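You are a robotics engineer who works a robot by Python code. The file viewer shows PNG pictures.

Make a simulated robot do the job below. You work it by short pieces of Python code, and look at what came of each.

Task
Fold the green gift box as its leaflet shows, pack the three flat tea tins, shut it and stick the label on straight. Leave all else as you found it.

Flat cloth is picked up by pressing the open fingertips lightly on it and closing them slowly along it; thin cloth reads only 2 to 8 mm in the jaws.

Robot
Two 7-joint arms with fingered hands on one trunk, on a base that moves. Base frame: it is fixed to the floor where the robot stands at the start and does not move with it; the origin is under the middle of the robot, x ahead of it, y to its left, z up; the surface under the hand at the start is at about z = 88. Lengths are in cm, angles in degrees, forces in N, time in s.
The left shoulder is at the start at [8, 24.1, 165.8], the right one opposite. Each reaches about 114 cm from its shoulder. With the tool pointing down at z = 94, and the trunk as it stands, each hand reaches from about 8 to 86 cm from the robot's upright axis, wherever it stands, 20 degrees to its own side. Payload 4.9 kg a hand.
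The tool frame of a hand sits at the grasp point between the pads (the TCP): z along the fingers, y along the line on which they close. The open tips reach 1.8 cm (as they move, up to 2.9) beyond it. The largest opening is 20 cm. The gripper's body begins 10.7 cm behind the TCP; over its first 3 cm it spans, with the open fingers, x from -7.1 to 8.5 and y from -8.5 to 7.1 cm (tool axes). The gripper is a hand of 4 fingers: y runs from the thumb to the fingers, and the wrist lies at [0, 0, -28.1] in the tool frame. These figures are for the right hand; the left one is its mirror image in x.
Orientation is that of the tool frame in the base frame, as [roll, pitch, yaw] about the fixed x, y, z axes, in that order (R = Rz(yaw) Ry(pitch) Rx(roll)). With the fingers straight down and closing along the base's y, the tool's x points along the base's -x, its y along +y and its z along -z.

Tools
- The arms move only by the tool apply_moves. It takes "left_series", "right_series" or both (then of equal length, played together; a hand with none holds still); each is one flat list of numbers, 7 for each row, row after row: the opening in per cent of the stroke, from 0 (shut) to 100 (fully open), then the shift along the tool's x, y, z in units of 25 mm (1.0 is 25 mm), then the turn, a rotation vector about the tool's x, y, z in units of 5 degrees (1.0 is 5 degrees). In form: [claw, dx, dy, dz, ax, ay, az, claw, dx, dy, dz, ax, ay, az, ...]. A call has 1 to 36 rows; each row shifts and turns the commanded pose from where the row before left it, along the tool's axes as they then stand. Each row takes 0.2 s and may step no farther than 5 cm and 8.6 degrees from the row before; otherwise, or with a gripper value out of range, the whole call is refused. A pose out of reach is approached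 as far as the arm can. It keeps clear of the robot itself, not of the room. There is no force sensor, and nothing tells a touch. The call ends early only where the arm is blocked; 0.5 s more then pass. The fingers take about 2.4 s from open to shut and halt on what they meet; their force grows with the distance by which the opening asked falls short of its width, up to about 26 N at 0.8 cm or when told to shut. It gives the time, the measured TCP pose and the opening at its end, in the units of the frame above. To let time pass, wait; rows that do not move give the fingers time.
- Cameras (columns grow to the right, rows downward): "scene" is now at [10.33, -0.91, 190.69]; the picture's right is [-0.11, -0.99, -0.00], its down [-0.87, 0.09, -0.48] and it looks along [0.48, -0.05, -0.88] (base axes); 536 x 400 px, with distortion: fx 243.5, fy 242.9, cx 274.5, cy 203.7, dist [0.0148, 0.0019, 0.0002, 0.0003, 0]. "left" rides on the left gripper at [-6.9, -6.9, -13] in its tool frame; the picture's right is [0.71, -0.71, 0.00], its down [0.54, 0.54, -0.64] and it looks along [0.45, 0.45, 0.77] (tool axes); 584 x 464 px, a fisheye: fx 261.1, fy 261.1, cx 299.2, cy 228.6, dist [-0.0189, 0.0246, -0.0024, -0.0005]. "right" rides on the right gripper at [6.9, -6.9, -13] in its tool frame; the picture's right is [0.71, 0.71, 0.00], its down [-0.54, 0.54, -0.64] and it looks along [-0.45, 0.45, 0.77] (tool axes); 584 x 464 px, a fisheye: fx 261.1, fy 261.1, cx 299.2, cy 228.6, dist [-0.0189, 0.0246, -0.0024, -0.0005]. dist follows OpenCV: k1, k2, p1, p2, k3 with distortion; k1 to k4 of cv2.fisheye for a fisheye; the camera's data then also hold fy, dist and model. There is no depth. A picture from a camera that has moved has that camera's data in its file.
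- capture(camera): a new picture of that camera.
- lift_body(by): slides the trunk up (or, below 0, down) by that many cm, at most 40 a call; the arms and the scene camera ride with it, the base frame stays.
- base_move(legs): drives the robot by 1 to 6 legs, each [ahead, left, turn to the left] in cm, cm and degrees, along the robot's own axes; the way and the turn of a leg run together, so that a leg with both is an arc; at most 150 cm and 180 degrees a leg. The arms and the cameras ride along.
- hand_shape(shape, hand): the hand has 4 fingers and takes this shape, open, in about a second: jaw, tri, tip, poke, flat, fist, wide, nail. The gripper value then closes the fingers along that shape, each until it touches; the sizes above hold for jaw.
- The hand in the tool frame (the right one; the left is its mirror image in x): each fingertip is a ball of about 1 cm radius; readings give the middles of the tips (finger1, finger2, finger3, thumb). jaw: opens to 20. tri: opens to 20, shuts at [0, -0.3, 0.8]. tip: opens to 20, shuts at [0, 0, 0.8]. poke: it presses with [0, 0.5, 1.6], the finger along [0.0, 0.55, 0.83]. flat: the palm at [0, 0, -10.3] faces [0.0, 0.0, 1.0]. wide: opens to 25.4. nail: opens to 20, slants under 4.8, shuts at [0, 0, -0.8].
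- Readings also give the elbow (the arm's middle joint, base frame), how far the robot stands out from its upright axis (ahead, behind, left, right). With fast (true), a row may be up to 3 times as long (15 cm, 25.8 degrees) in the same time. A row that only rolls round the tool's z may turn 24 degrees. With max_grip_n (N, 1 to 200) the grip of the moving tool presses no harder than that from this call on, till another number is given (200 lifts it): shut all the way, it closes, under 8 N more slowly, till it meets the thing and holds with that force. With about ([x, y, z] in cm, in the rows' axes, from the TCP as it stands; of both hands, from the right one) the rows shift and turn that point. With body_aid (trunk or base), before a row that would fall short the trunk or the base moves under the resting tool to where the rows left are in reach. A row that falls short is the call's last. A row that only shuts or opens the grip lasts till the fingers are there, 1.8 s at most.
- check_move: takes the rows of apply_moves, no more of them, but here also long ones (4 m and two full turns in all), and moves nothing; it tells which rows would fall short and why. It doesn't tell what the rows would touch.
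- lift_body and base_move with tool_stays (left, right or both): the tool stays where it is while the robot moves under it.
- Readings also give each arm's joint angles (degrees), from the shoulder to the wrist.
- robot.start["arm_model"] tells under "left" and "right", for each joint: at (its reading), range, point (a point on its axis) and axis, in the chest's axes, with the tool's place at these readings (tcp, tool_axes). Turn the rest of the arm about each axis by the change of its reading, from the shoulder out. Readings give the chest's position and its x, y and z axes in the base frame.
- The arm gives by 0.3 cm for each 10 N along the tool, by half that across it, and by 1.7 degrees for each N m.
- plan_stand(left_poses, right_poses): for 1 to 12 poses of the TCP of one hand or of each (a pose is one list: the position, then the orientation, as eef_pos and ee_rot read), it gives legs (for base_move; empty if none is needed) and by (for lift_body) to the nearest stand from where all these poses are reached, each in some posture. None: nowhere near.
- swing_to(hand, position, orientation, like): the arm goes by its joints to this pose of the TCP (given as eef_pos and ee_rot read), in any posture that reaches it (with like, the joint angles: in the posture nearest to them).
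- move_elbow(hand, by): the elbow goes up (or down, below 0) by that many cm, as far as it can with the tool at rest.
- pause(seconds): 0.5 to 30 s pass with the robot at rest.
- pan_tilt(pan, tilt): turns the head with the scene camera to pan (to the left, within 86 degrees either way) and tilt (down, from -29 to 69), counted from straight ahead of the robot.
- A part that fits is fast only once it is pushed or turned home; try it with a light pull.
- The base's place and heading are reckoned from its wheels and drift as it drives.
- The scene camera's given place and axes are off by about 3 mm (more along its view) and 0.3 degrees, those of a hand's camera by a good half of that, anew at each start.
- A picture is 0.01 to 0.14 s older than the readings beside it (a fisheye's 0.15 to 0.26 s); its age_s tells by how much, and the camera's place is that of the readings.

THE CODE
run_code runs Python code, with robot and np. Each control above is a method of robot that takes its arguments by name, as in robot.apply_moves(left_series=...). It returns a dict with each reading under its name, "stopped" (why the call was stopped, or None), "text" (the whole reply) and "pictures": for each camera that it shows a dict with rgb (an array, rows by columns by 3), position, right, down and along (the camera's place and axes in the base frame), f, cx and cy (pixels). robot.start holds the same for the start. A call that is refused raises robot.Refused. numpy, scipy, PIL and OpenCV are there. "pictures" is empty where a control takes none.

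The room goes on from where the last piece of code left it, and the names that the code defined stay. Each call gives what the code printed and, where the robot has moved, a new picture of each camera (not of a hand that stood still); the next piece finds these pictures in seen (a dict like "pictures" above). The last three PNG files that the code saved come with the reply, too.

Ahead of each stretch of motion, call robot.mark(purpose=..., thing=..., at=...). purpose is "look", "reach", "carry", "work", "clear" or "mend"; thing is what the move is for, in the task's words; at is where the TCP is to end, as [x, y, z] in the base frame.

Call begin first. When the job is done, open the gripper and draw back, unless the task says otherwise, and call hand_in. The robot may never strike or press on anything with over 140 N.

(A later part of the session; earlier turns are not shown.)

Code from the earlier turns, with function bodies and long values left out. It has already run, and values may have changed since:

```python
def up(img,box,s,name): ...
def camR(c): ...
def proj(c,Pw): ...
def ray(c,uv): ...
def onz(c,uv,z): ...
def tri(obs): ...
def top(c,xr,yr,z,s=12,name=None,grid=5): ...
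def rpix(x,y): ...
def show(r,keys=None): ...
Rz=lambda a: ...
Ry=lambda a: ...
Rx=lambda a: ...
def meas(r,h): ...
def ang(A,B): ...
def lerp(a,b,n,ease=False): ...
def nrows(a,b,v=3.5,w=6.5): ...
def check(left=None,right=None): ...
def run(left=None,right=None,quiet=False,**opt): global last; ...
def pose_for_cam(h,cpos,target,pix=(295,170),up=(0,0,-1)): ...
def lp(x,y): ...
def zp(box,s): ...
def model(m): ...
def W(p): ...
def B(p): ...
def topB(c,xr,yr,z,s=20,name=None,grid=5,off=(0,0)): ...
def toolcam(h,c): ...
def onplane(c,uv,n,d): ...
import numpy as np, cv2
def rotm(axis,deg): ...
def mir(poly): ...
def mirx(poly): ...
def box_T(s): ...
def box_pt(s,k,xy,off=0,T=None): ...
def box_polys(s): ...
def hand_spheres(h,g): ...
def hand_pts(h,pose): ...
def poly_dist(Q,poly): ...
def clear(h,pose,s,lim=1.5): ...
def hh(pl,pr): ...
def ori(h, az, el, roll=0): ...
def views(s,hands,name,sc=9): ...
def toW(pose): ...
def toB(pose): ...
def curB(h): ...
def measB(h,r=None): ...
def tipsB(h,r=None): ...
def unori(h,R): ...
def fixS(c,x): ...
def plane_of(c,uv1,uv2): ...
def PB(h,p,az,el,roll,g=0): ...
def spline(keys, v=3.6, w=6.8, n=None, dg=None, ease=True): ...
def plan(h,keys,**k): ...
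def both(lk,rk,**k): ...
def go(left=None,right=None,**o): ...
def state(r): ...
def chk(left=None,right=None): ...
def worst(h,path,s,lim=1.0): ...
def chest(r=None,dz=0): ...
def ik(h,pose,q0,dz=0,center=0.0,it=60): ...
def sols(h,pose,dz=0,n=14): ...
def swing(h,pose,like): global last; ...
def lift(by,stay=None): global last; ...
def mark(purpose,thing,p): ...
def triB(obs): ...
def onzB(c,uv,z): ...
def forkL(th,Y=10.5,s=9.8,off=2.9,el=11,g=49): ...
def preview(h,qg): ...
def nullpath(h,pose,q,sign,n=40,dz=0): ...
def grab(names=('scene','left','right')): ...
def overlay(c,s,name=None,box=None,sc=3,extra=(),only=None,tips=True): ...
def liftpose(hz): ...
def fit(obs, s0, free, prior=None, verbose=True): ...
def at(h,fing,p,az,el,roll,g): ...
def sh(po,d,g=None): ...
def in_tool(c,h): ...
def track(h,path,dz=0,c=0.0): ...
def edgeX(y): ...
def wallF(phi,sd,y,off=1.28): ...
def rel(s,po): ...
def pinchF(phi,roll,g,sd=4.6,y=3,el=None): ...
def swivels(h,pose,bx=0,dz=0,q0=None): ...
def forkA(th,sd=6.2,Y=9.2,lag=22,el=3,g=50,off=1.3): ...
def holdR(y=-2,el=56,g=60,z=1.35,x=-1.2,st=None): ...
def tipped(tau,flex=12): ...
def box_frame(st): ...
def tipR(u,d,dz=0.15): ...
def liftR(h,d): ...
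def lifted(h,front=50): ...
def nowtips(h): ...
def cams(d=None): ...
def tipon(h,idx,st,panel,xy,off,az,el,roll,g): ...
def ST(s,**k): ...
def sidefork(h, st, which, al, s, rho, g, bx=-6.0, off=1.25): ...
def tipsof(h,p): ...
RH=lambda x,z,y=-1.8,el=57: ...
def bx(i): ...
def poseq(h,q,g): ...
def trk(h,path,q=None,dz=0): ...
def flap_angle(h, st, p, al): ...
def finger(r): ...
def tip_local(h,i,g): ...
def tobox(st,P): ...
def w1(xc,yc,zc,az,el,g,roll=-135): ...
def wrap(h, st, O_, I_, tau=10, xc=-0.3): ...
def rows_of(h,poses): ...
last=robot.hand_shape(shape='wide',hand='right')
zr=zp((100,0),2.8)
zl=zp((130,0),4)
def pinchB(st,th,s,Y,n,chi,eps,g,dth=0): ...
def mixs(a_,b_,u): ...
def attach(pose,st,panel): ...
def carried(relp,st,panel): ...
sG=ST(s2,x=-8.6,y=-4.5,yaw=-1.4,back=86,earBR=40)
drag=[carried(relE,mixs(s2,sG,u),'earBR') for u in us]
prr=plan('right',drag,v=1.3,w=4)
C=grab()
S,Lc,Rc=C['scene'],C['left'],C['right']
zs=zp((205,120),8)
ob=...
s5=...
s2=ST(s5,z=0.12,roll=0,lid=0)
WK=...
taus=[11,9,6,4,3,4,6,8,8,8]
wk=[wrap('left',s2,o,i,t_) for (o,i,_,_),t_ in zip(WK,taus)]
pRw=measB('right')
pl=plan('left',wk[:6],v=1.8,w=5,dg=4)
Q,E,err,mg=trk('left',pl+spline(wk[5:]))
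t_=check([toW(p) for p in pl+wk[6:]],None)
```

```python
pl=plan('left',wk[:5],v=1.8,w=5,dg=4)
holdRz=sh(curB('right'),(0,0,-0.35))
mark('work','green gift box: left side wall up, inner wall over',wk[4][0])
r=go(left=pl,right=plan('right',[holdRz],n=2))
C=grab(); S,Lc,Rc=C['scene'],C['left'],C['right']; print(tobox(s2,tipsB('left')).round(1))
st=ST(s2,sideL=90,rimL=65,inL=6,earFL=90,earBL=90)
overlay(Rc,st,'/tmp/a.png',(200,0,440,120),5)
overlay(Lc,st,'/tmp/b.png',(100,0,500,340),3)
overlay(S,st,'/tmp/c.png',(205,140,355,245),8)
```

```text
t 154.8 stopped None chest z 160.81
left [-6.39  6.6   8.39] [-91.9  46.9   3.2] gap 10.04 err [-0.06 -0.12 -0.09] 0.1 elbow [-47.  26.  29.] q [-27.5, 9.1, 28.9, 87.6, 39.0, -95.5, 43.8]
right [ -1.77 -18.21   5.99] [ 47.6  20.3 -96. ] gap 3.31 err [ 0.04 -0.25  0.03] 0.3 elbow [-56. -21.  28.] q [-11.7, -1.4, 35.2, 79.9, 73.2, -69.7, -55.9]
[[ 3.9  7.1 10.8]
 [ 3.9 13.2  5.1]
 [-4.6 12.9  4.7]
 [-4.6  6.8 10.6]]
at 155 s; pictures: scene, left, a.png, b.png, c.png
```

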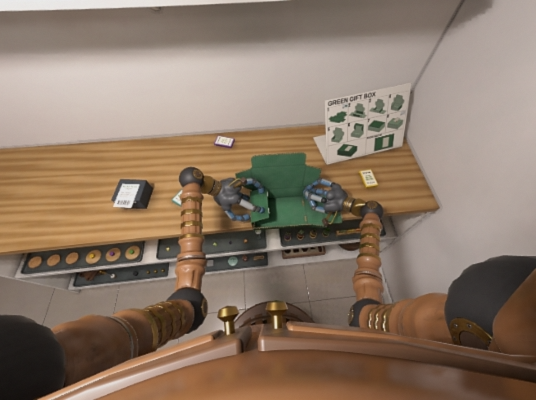

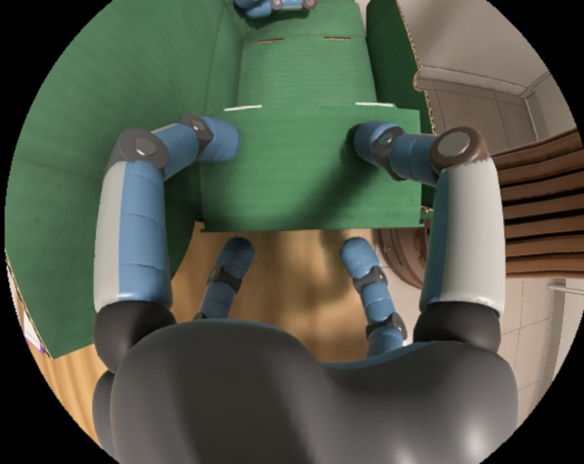

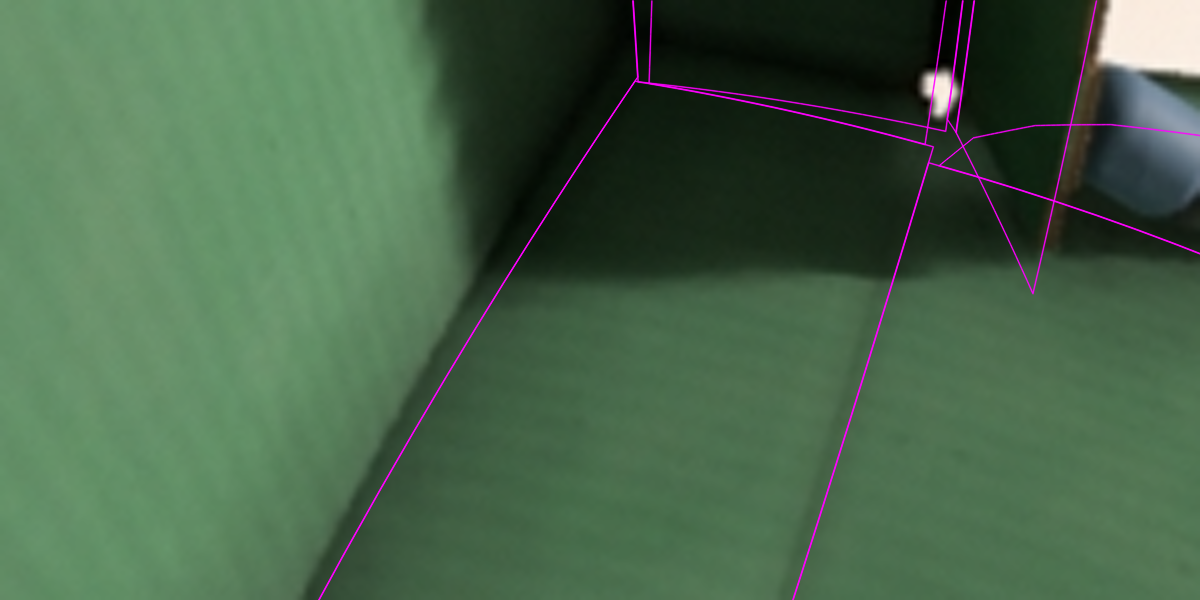

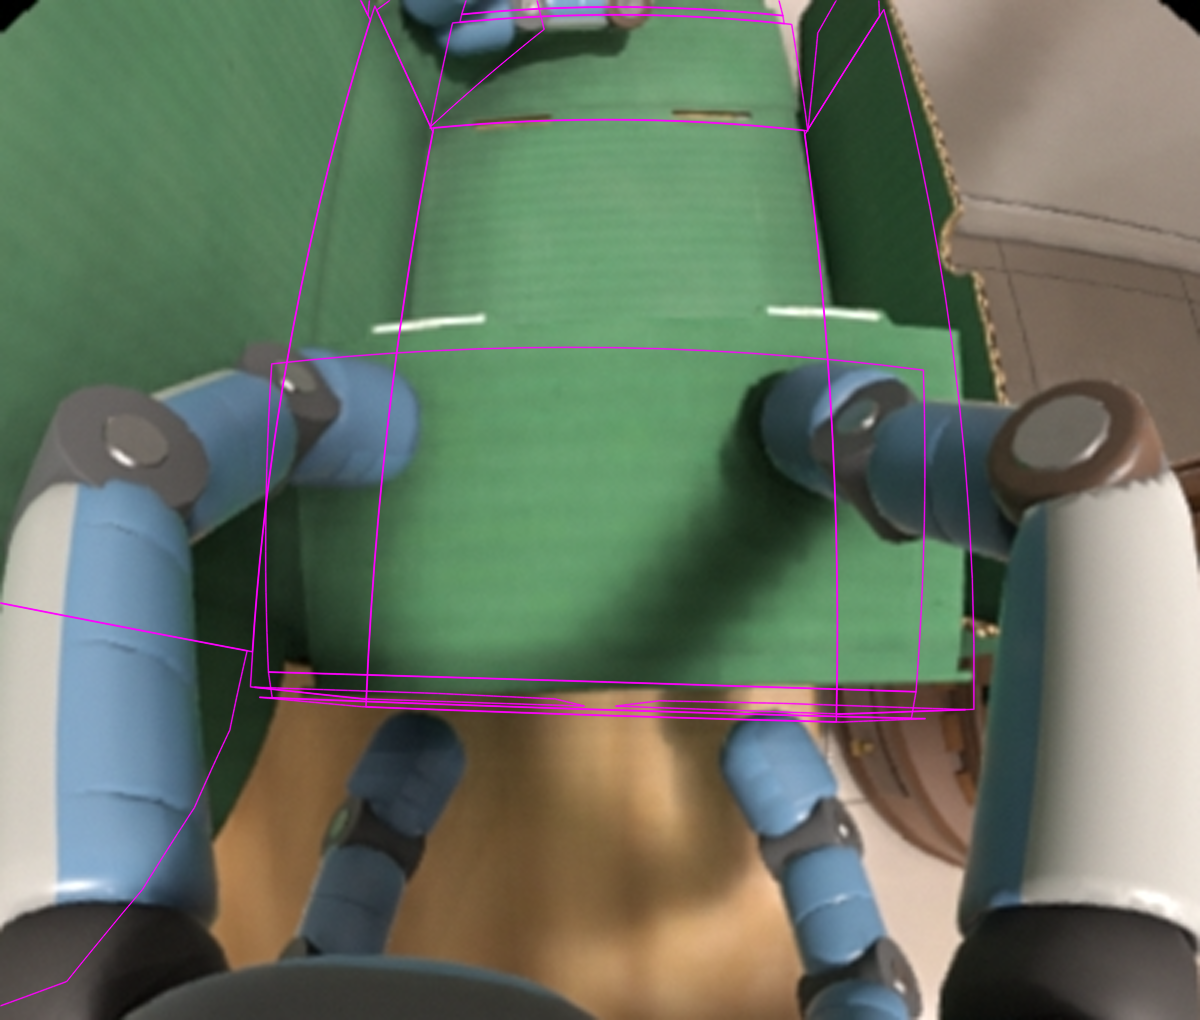

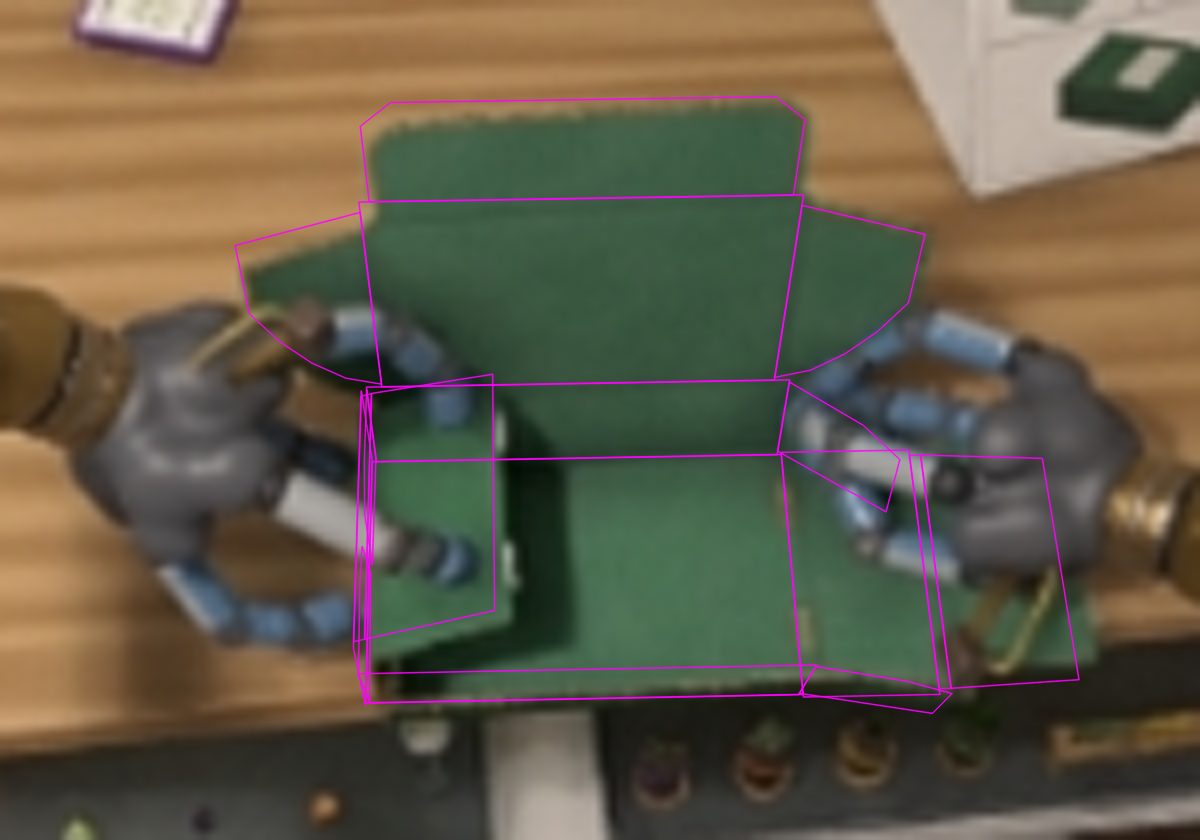

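```python
gam=lambda im,g=0.55:(255*(im/255.)**g).astype(np.uint8)
zl=zp((100,0),3); zs=zp((205,140),8); zr=zp((200,0),5)
ob=[(Lc,zl(476,124),'base',(5.65,-11.35)),(Lc,zl(550,117),'base',(2.45,-11.35)),(Lc,zl(673,113),'base',(-2.45,-11.35)),(Lc,zl(750,115),'base',(-5.65,-11.35)),(Lc,zl(958,331),'inL',(-7.03,27.05)),(Lc,zl(970,679),'sideL',(-7.75,19.35)),(Lc,zl(305,695),'sideL',(7.75,19.35)),(Lc,zl(374,330),'inL',(5.5,27.35)),(Lc,zl(879,316),'inL',(-5.5,27.35)),(Lc,zl(945,243),'front',(-13.95,0)),
(S,zs(933,240),'dustR',(26.8,-17.2)),(S,zs(243,274),'dustL',(26.8,17.2)),(S,zs(780,478),'base',(5.65,-11.35)),(S,zs(803,606),'base',(-2.45,-11.35)),(S,zs(810,648),'base',(-5.65,-11.35)),(S,zs(1098,660),'inR',(-7.03,-27.05)),(S,zs(613,690),'front',(-14.2,0)),(S,zs(515,622),'inL',(-7.03,27.05)),(Rc,zr(1050,252),'inL',(7.03,27.05))]
s5=fit(ob,ST(st,yaw=-4),['x','y','yaw','back','front','sideL','rimL'])
up(gam(Lc['rgb']),(390,170,470,250),11,'/tmp/a.png')
overlay(Lc,s5,'/tmp/b.png',(390,170,470,250),11,only=['front','earFL','sideL'])
up(gam(S['rgb']),(235,195,285,240),18,'/tmp/c.png')
```

```text
{'x': -7.8, 'y': -4.8, 'yaw': -2.8, 'z': 0.1, 'front': 73.9, 'earFL': 90.0, 'earFR': -9.9, 'back': 87.6, 'lid': 0.0, 'earBL': 90.0, 'earBR': 36.7, 'sideL': 86.9, 'rimL': 66.8, 'inL': 6.0, 'dustR': 0.0, 'roll': 0.0}
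[[-0.4, -0.2], [0.8, -0.2], [0.0, -0.3], [0.3, -0.5], [-1.2, 1.2], [0.8, -1.3], [0.4, 0.0], [-2.2, 0.5], [3.3, -0.1], [-0.3, 3.6], [-0.0, -0.7], [-0.2, 0.7], [0.5, 0.3], [0.1, -0.0], [0.3, 1.2], [0.2, -0.1], [0.5, -0.0], [-0.3, 0.1], [-0.4, 2.5]]
at 155 s; pictures: a.png, b.png, c.png
```

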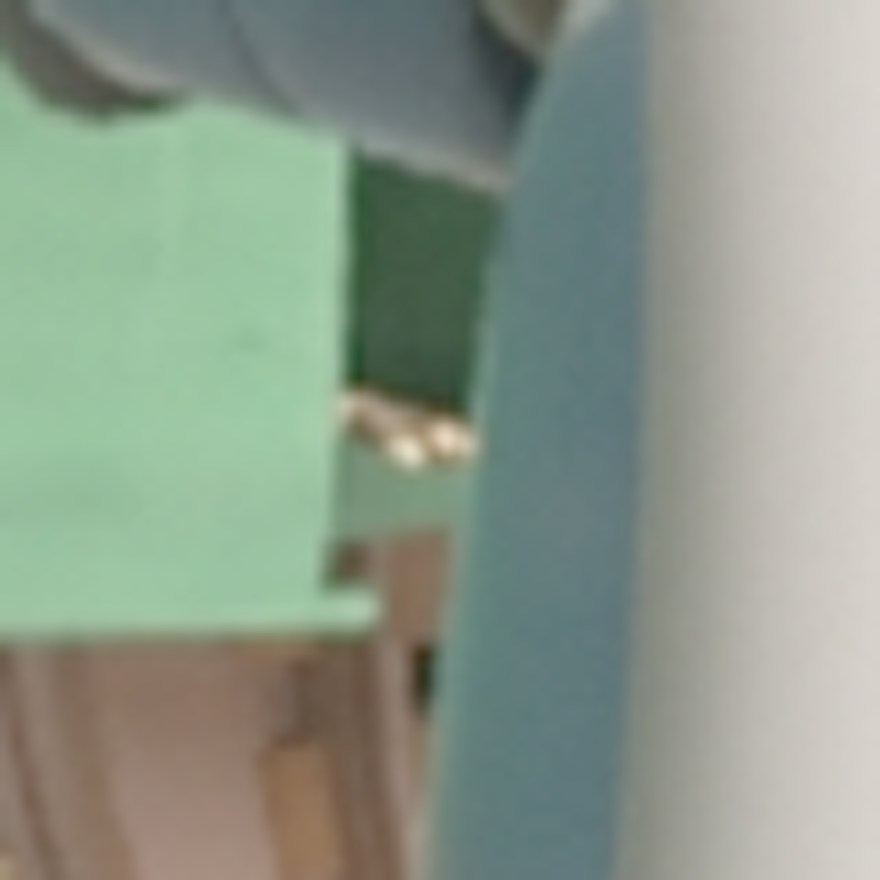

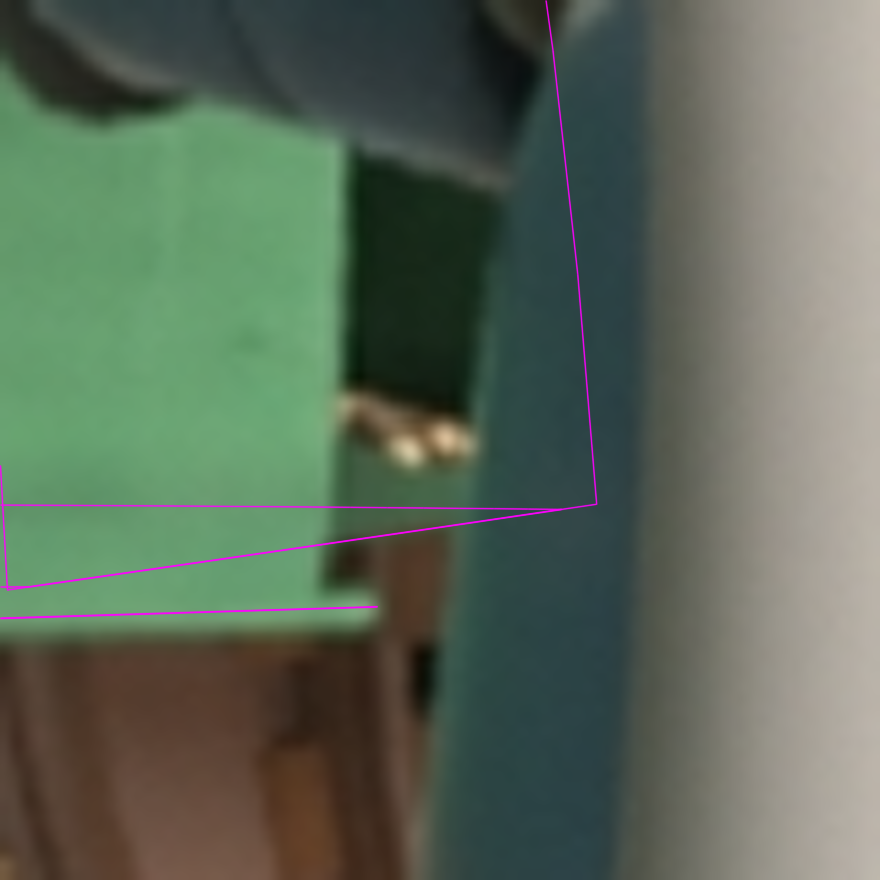

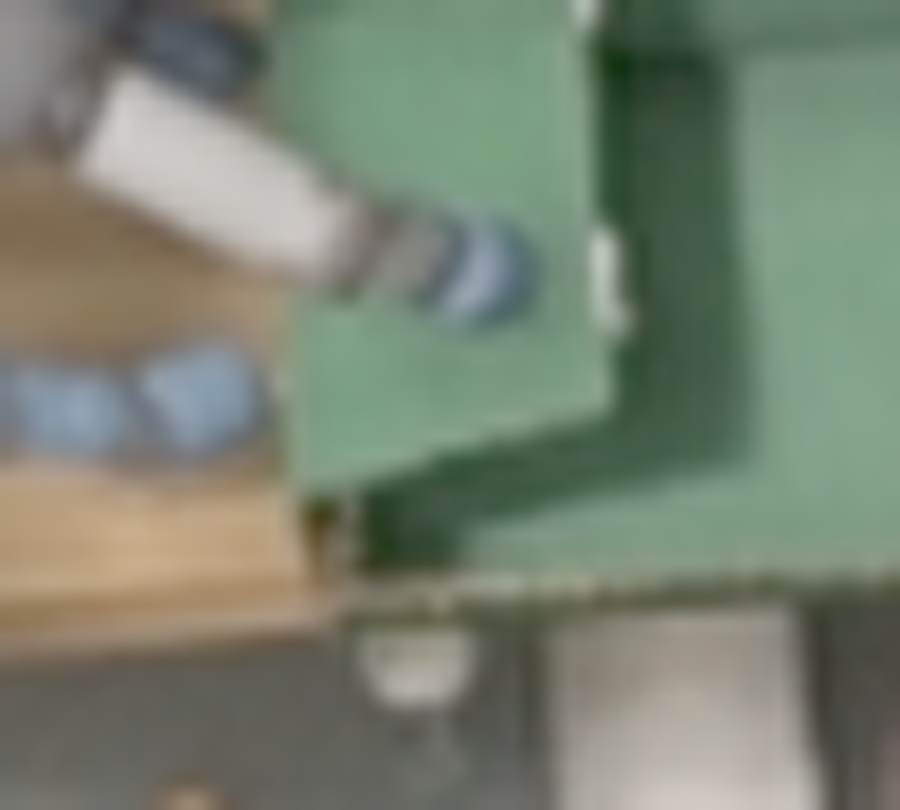

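```python
s2=ST(s5,z=0.12)
print(tobox(s2,tipsB('left')).round(1))
wk=[wrap('left',s2,o,i,t_) for (o,i,_,_),t_ in zip(WK,taus)]
pl=plan('left',[wk[5]],n=5)
mark('work','green gift box: roll left inner wall over',wk[5][0])
r=go(left=pl)
C=grab(); S,Lc,Rc=C['scene'],C['left'],C['right']; print(tobox(s2,tipsB('left')).round(1))
st=ST(s2,sideL=90,rimL=85,inL=6,earFL=90,earBL=90,front=80)
overlay(Lc,st,'/tmp/b.png',(130,0,500,300),3.2)
up(gam(Lc['rgb']),(370,150,470,250),9,'/tmp/a.png')
overlay(S,st,'/tmp/c.png',(205,140,355,245),8)
```

```text
[[ 4.9  7.7 10.8]
 [ 5.3 13.9  5.1]
 [-3.3 14.   4.7]
 [-3.6  8.  10.6]]
t 156.3 stopped None chest z 160.81
left [-7.6   5.18  7.51] [-85.4  60.6   6.6] gap 9.85 err [0.03 0.02 0.01] 0.6 elbow [-50.  26.  29.] q [-32.6, 6.1, 24.0, 94.9, 26.1, -92.2, 55.6]
right [ -1.76 -18.17   5.99] [ 47.4  20.3 -96. ] gap 3.39 err [ 0.06 -0.22  0.03] 0.2 elbow [-56. -21.  28.] q [-11.7, -1.3, 35.2, 79.9, 73.1, -69.7, -55.7]
[[ 3.9  6.   9.1]
 [ 3.9 13.3  5. ]
 [-4.4 13.1  4.6]
 [-4.4  5.8  8.7]]
at 156 s; pictures: scene, left, b.png, a.png, c.png
```

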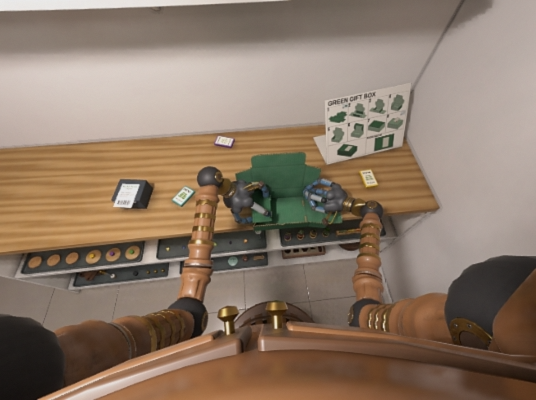

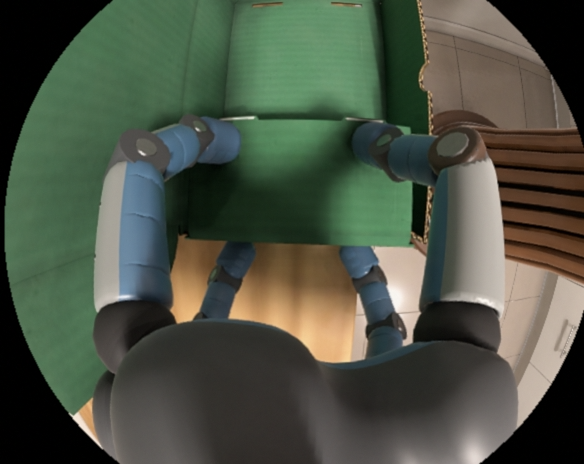

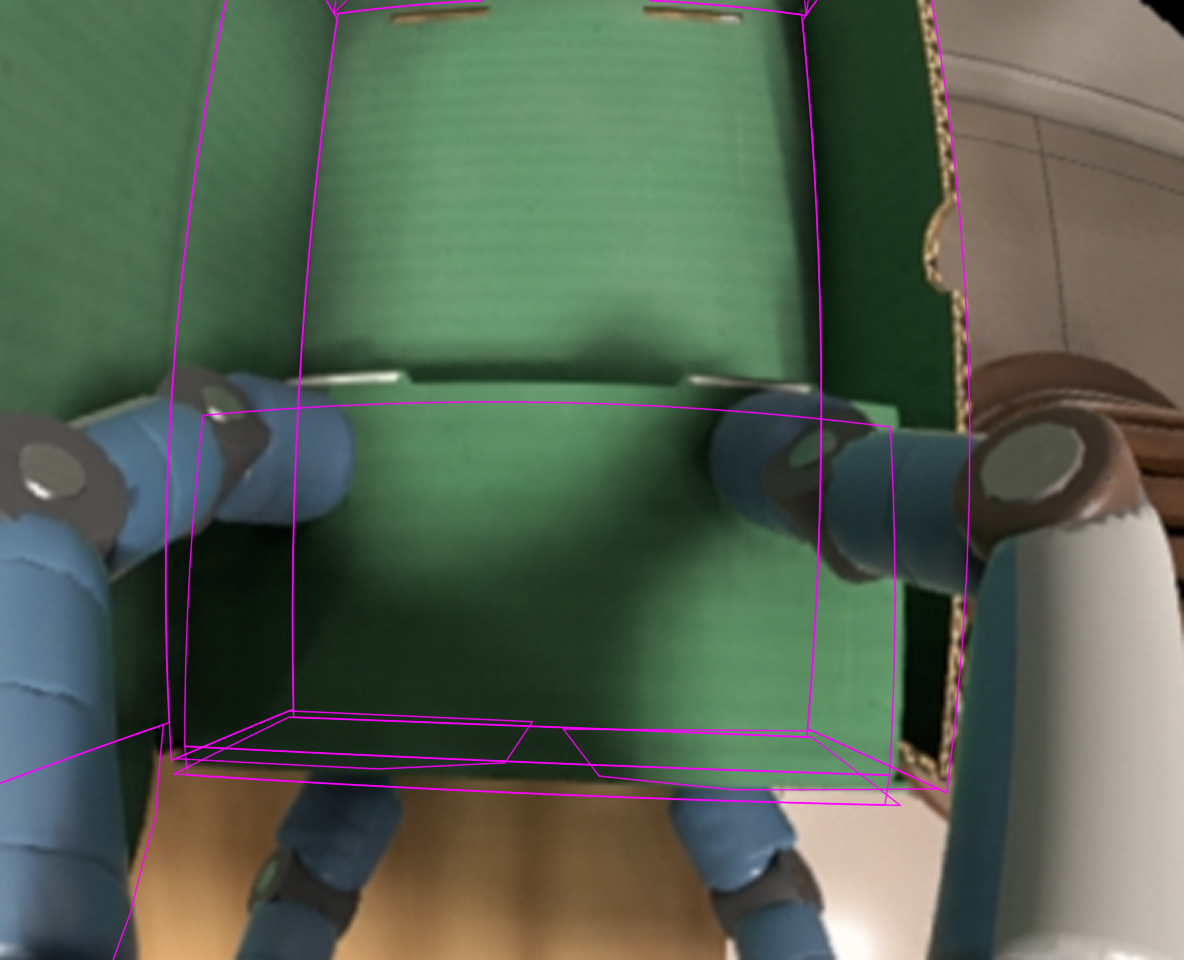

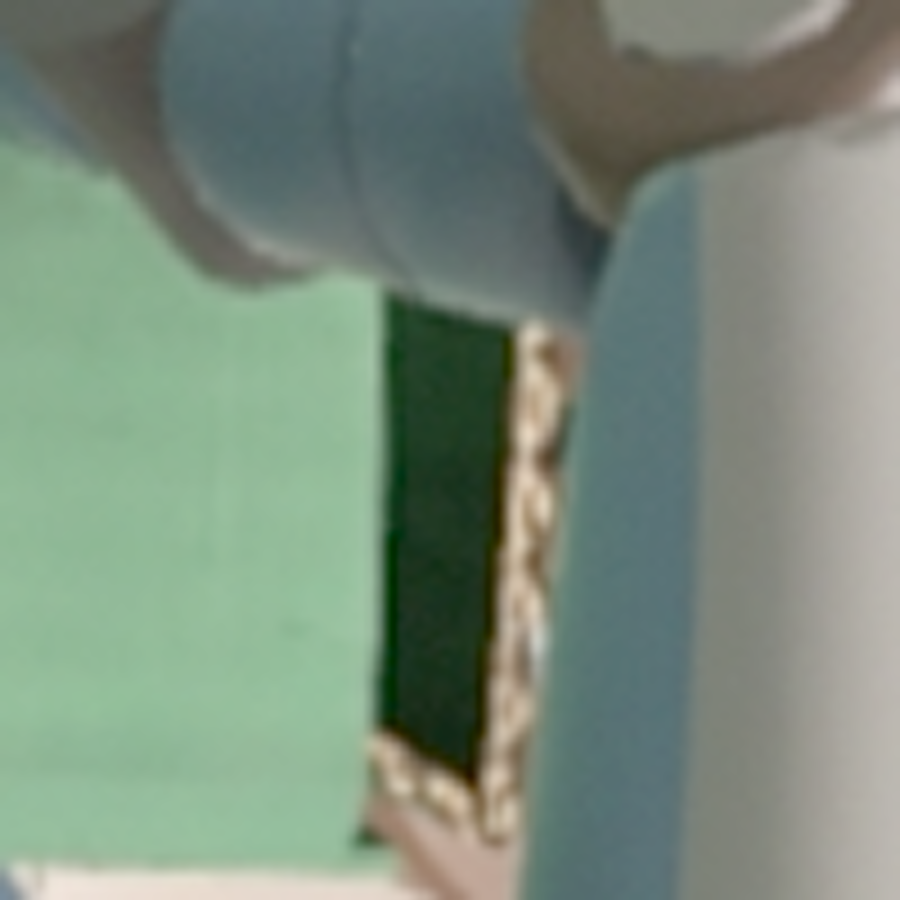

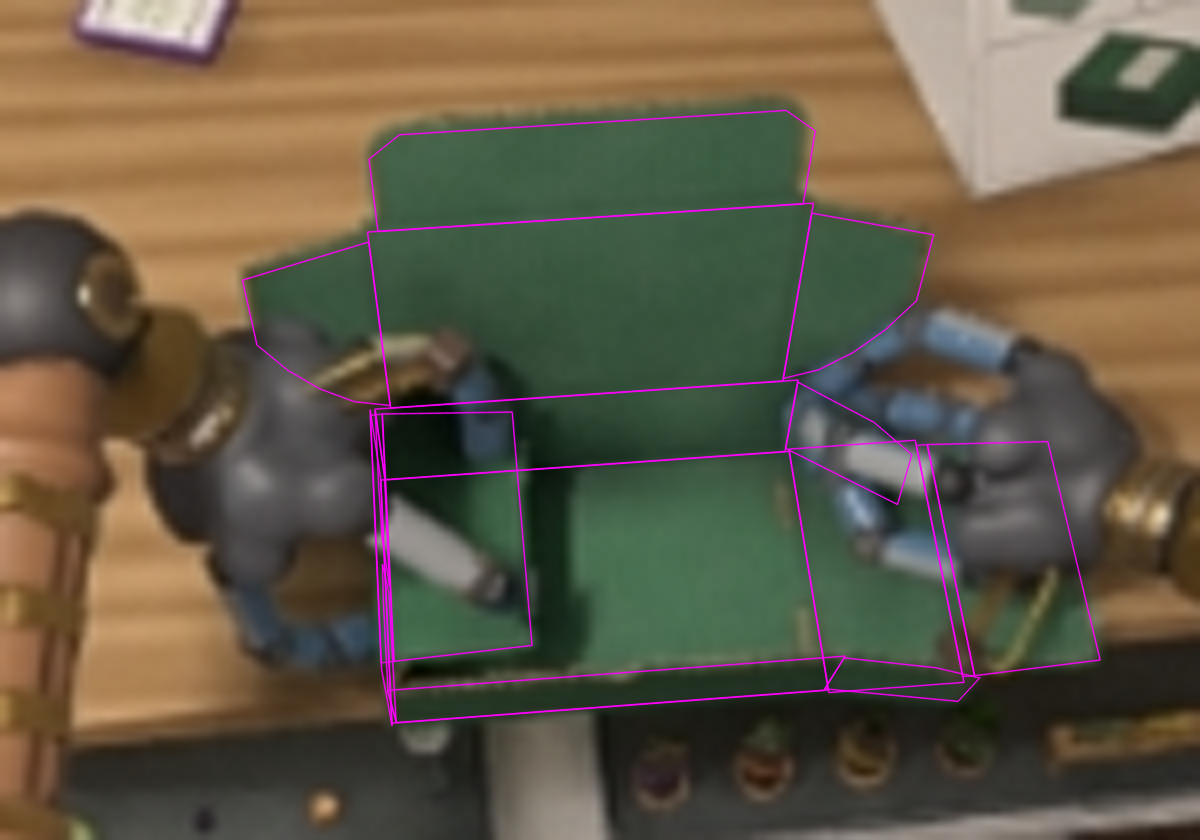

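```python
s2.update(x=-7.6,y=-4.7,yaw=-3.2)
p=wrap('left',s2,(13.2,4.65),(5.8,7.75),5)
r=go(left=plan('left',[p],n=3))
C=grab(); S,Lc,Rc=C['scene'],C['left'],C['right']; print(tobox(s2,tipsB('left')).round(1))
up(gam(Lc['rgb']),(370,170,470,270),9,'/tmp/a.png')
```

```text
t 157.4 stopped None chest z 160.77
left [-7.54  4.96  7.36] [-82.6  66.1  10. ] gap 9.55 err [-0.11 -0.15  0.42] 1.1 elbow [-49.  25.  29.] q [-33.8, 6.8, 22.3, 95.3, 20.0, -92.8, 57.6]
right [ -1.77 -18.19   6.  ] [ 47.5  20.4 -95.7] gap 3.28 err [ 0.05 -0.23  0.04] 0.4 elbow [-56. -21.  28.] q [-11.7, -1.2, 35.2, 79.7, 73.0, -69.7, -55.7]
[[ 3.1  6.2  8.4]
 [ 3.2 12.8  5.6]
 [-4.  12.7  5. ]
 [-4.6  5.4  8.1]]
at 158 s; pictures: scene, left, a.png
```

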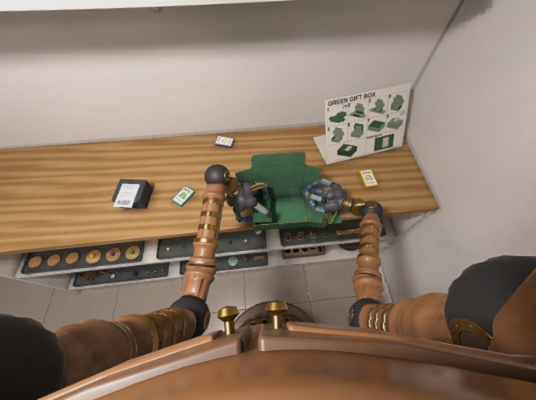

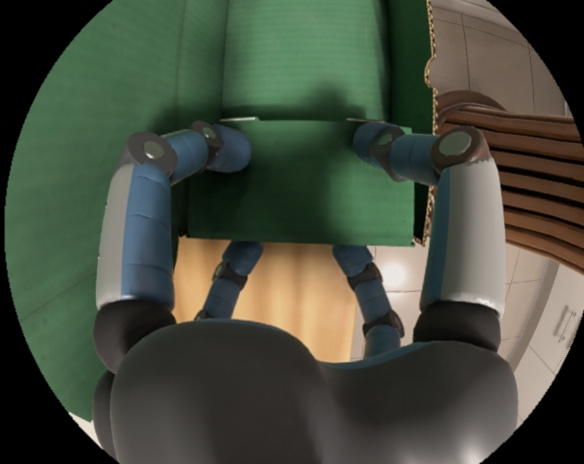

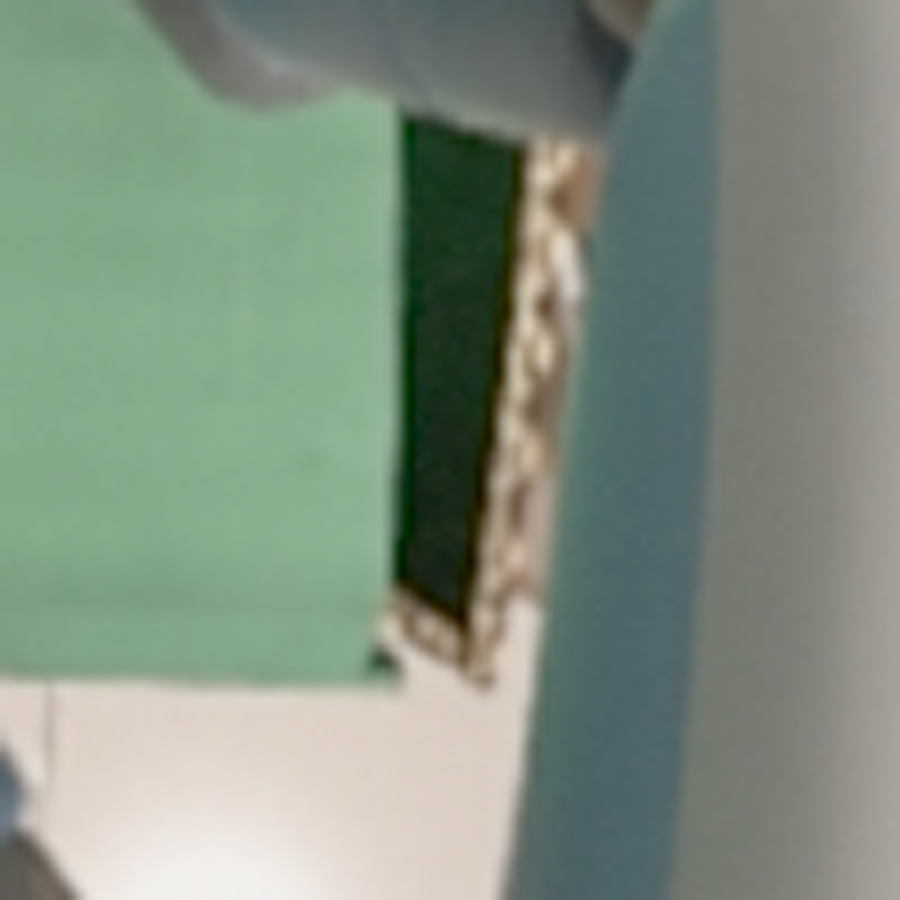

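```python
c0=curB('left'); p=sh(c0,(0,0,1.15))
mark('mend','green gift box: let front-left ear spring into the side wall',p[0])
r=go(left=plan('left',[p],n=3)+[p])
C=grab(); S,Lc,Rc=C['scene'],C['left'],C['right']; print(tobox(s2,tipsB('left')).round(1))
up(gam(Lc['rgb']),(370,170,470,270),9,'/tmp/a.png')
```

```text
t 159.0 stopped None chest z 160.74
left [-7.41  5.15  7.91] [-80.4  66.7  12. ] gap 8.78 err [ 0.01  0.03 -0.18] 0.3 elbow [-50.  26.  29.] q [-34.1, 6.3, 21.9, 96.9, 19.0, -92.9, 58.4]
right [ -1.8  -18.21   5.98] [ 47.7  20.4 -95.8] gap 3.26 err [ 0.02 -0.26  0.02] 0.4 elbow [-56. -21.  28.] q [-11.7, -1.3, 35.2, 79.9, 73.1, -69.8, -55.7]
[[ 3.4  6.2  8.9]
 [ 3.4 13.   6. ]
 [-3.9 13.   5.4]
 [-4.1  5.8  8.4]]
at 159 s; pictures: scene, left, a.png
```

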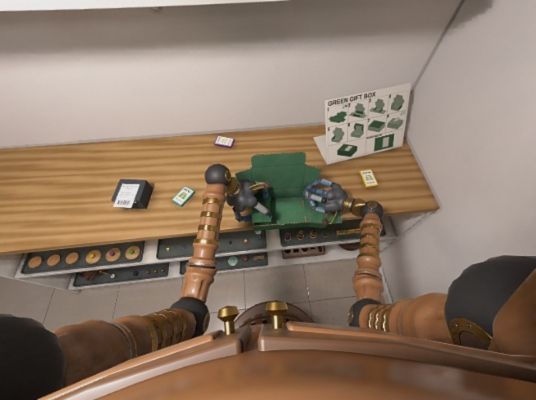

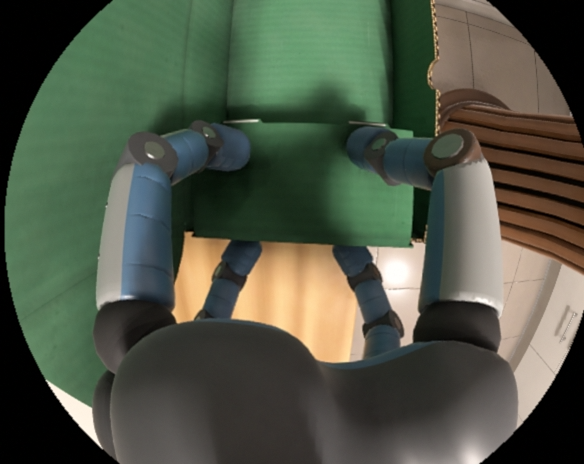

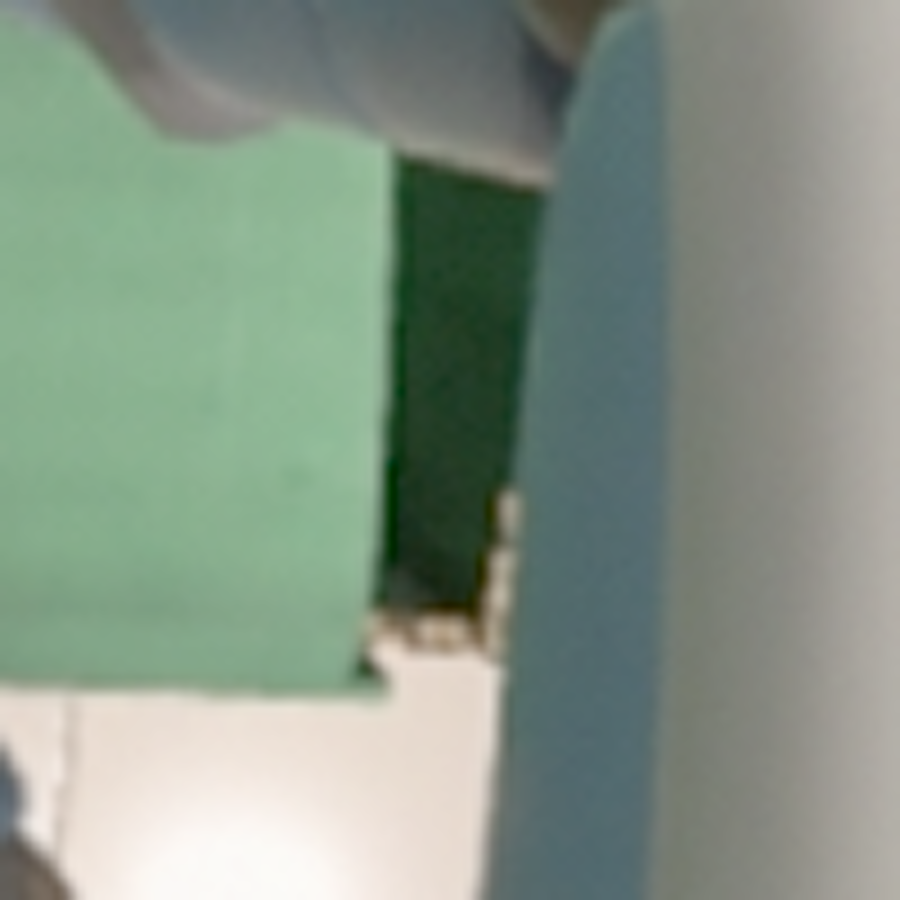

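```python
wk=[wrap('left',s2,o,i,t_) for (o,i,_,_),t_ in zip(WK,taus)]
pl=plan('left',wk[6:9],v=1.0,w=4,dg=4); print(len(pl))
mark('work','green gift box: roll left inner wall down, tabs into slots',wk[9][0])
r=go(left=pl)
C=grab(); S,Lc,Rc=C['scene'],C['left'],C['right']; print(tobox(s2,tipsB('left')).round(1))
st=ST(s2,sideL=90,rimL=100,inL=63,earFL=90,earBL=90,front=86)
overlay(Lc,st,'/tmp/b.png',(130,60,500,360),3.2)
overlay(Rc,st,'/tmp/a.png',(200,0,440,120),5)
```

```text
10
t 161.5 stopped None chest z 160.75
left [-7.27  5.62  4.45] [  7.2  81.5 100.4] gap 6.37 err [ 0.14 -0.45  0.96] 0.9 elbow [-49.  23.  29.] q [-42.7, 8.9, 18.7, 91.5, -7.3, -92.5, 66.2]
right [ -2.05 -18.13   6.07] [ 47.5  20.2 -96. ] gap 3.25 err [-0.24 -0.18  0.11] 0.3 elbow [-56. -21.  28.] q [-11.7, -1.2, 35.2, 79.5, 73.2, -69.6, -56.2]
[[ 1.2  8.5  4.8]
 [ 1.3 12.4  4.6]
 [-1.8 12.4  4.3]
 [-2.3  8.3  4. ]]
at 161 s; pictures: scene, left, b.png, a.png
```

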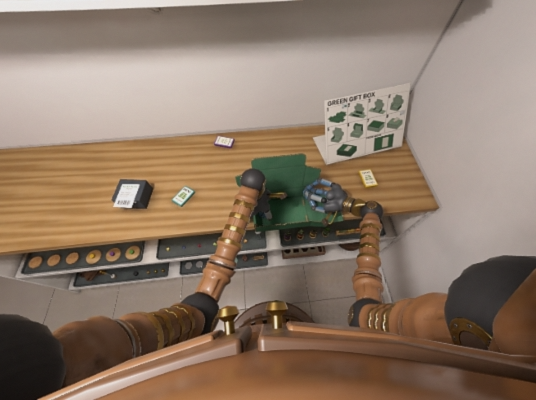

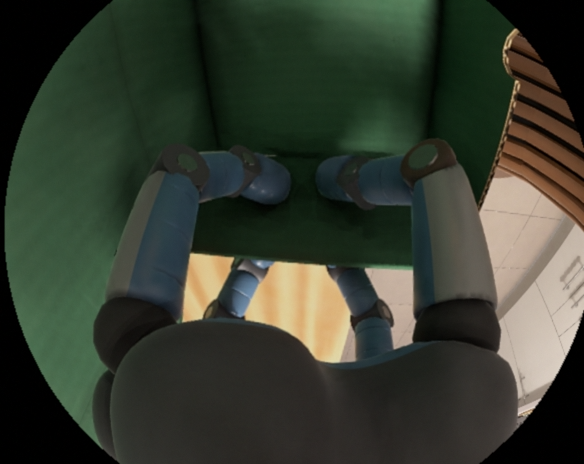

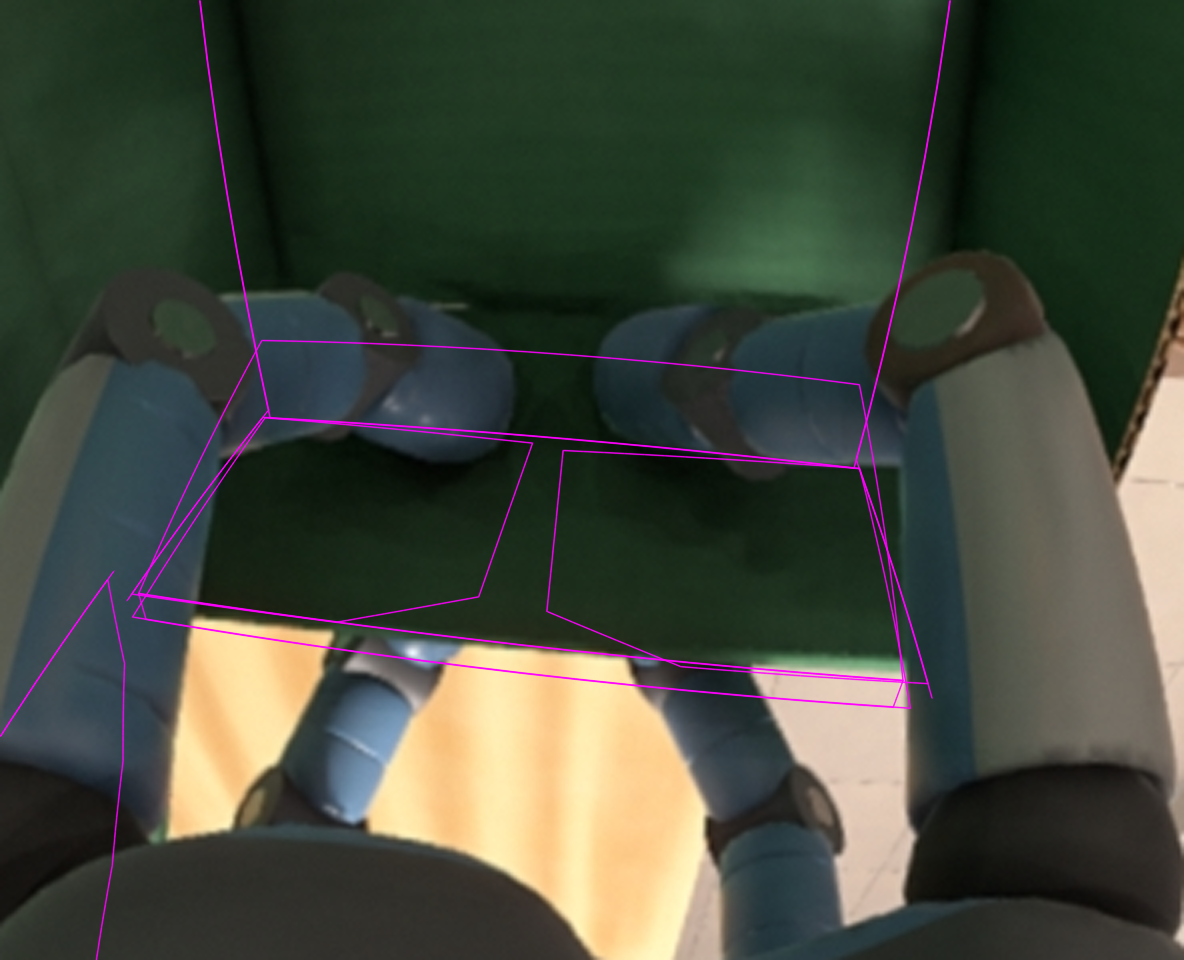

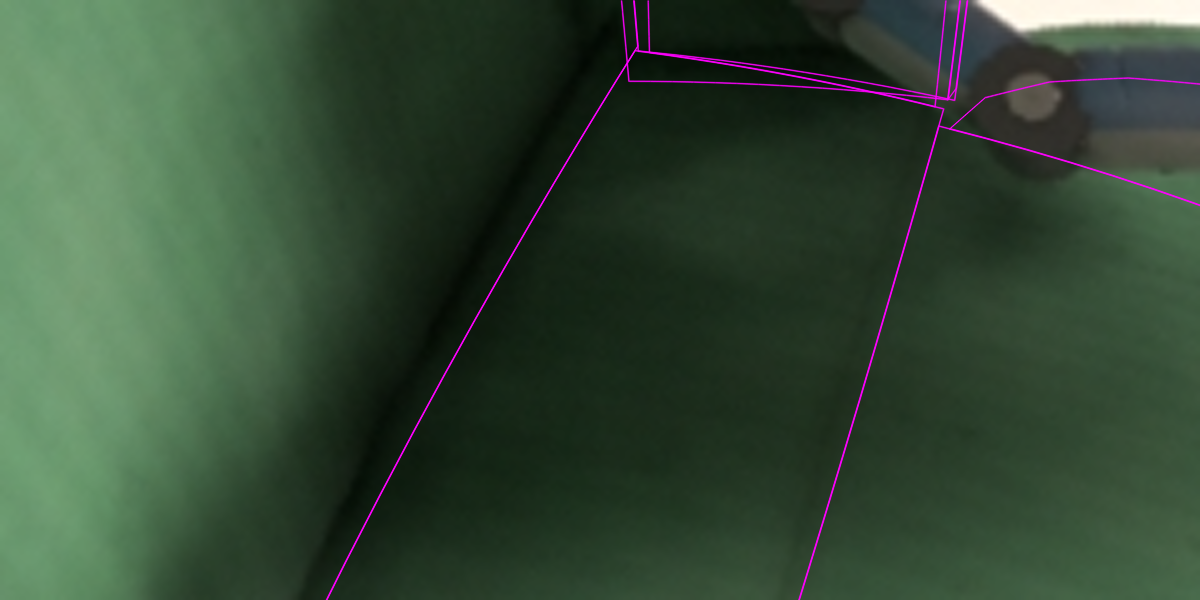

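```python
print(last['left_fingertips'])
g2=lambda im:(255*np.clip(im/110.,0,1)**0.7).astype(np.uint8)
up(g2(Lc['rgb']),(170,110,500,300),4,'/tmp/a.png')
up(g2(Rc['rgb']),(270,0,430,70),8,'/tmp/b.png')
overlay(dict(S,rgb=gam(S['rgb'])),st,'/tmp/c.png',(225,150,335,240),11)
```

```text
[[-2.35, -0.27, -0.15], [0.39, 2.57, 0.09], [2.54, 0.34, -0.01], [0.02, -2.9, 0.06]]
at 161 s; pictures: a.png, b.png, c.png
```

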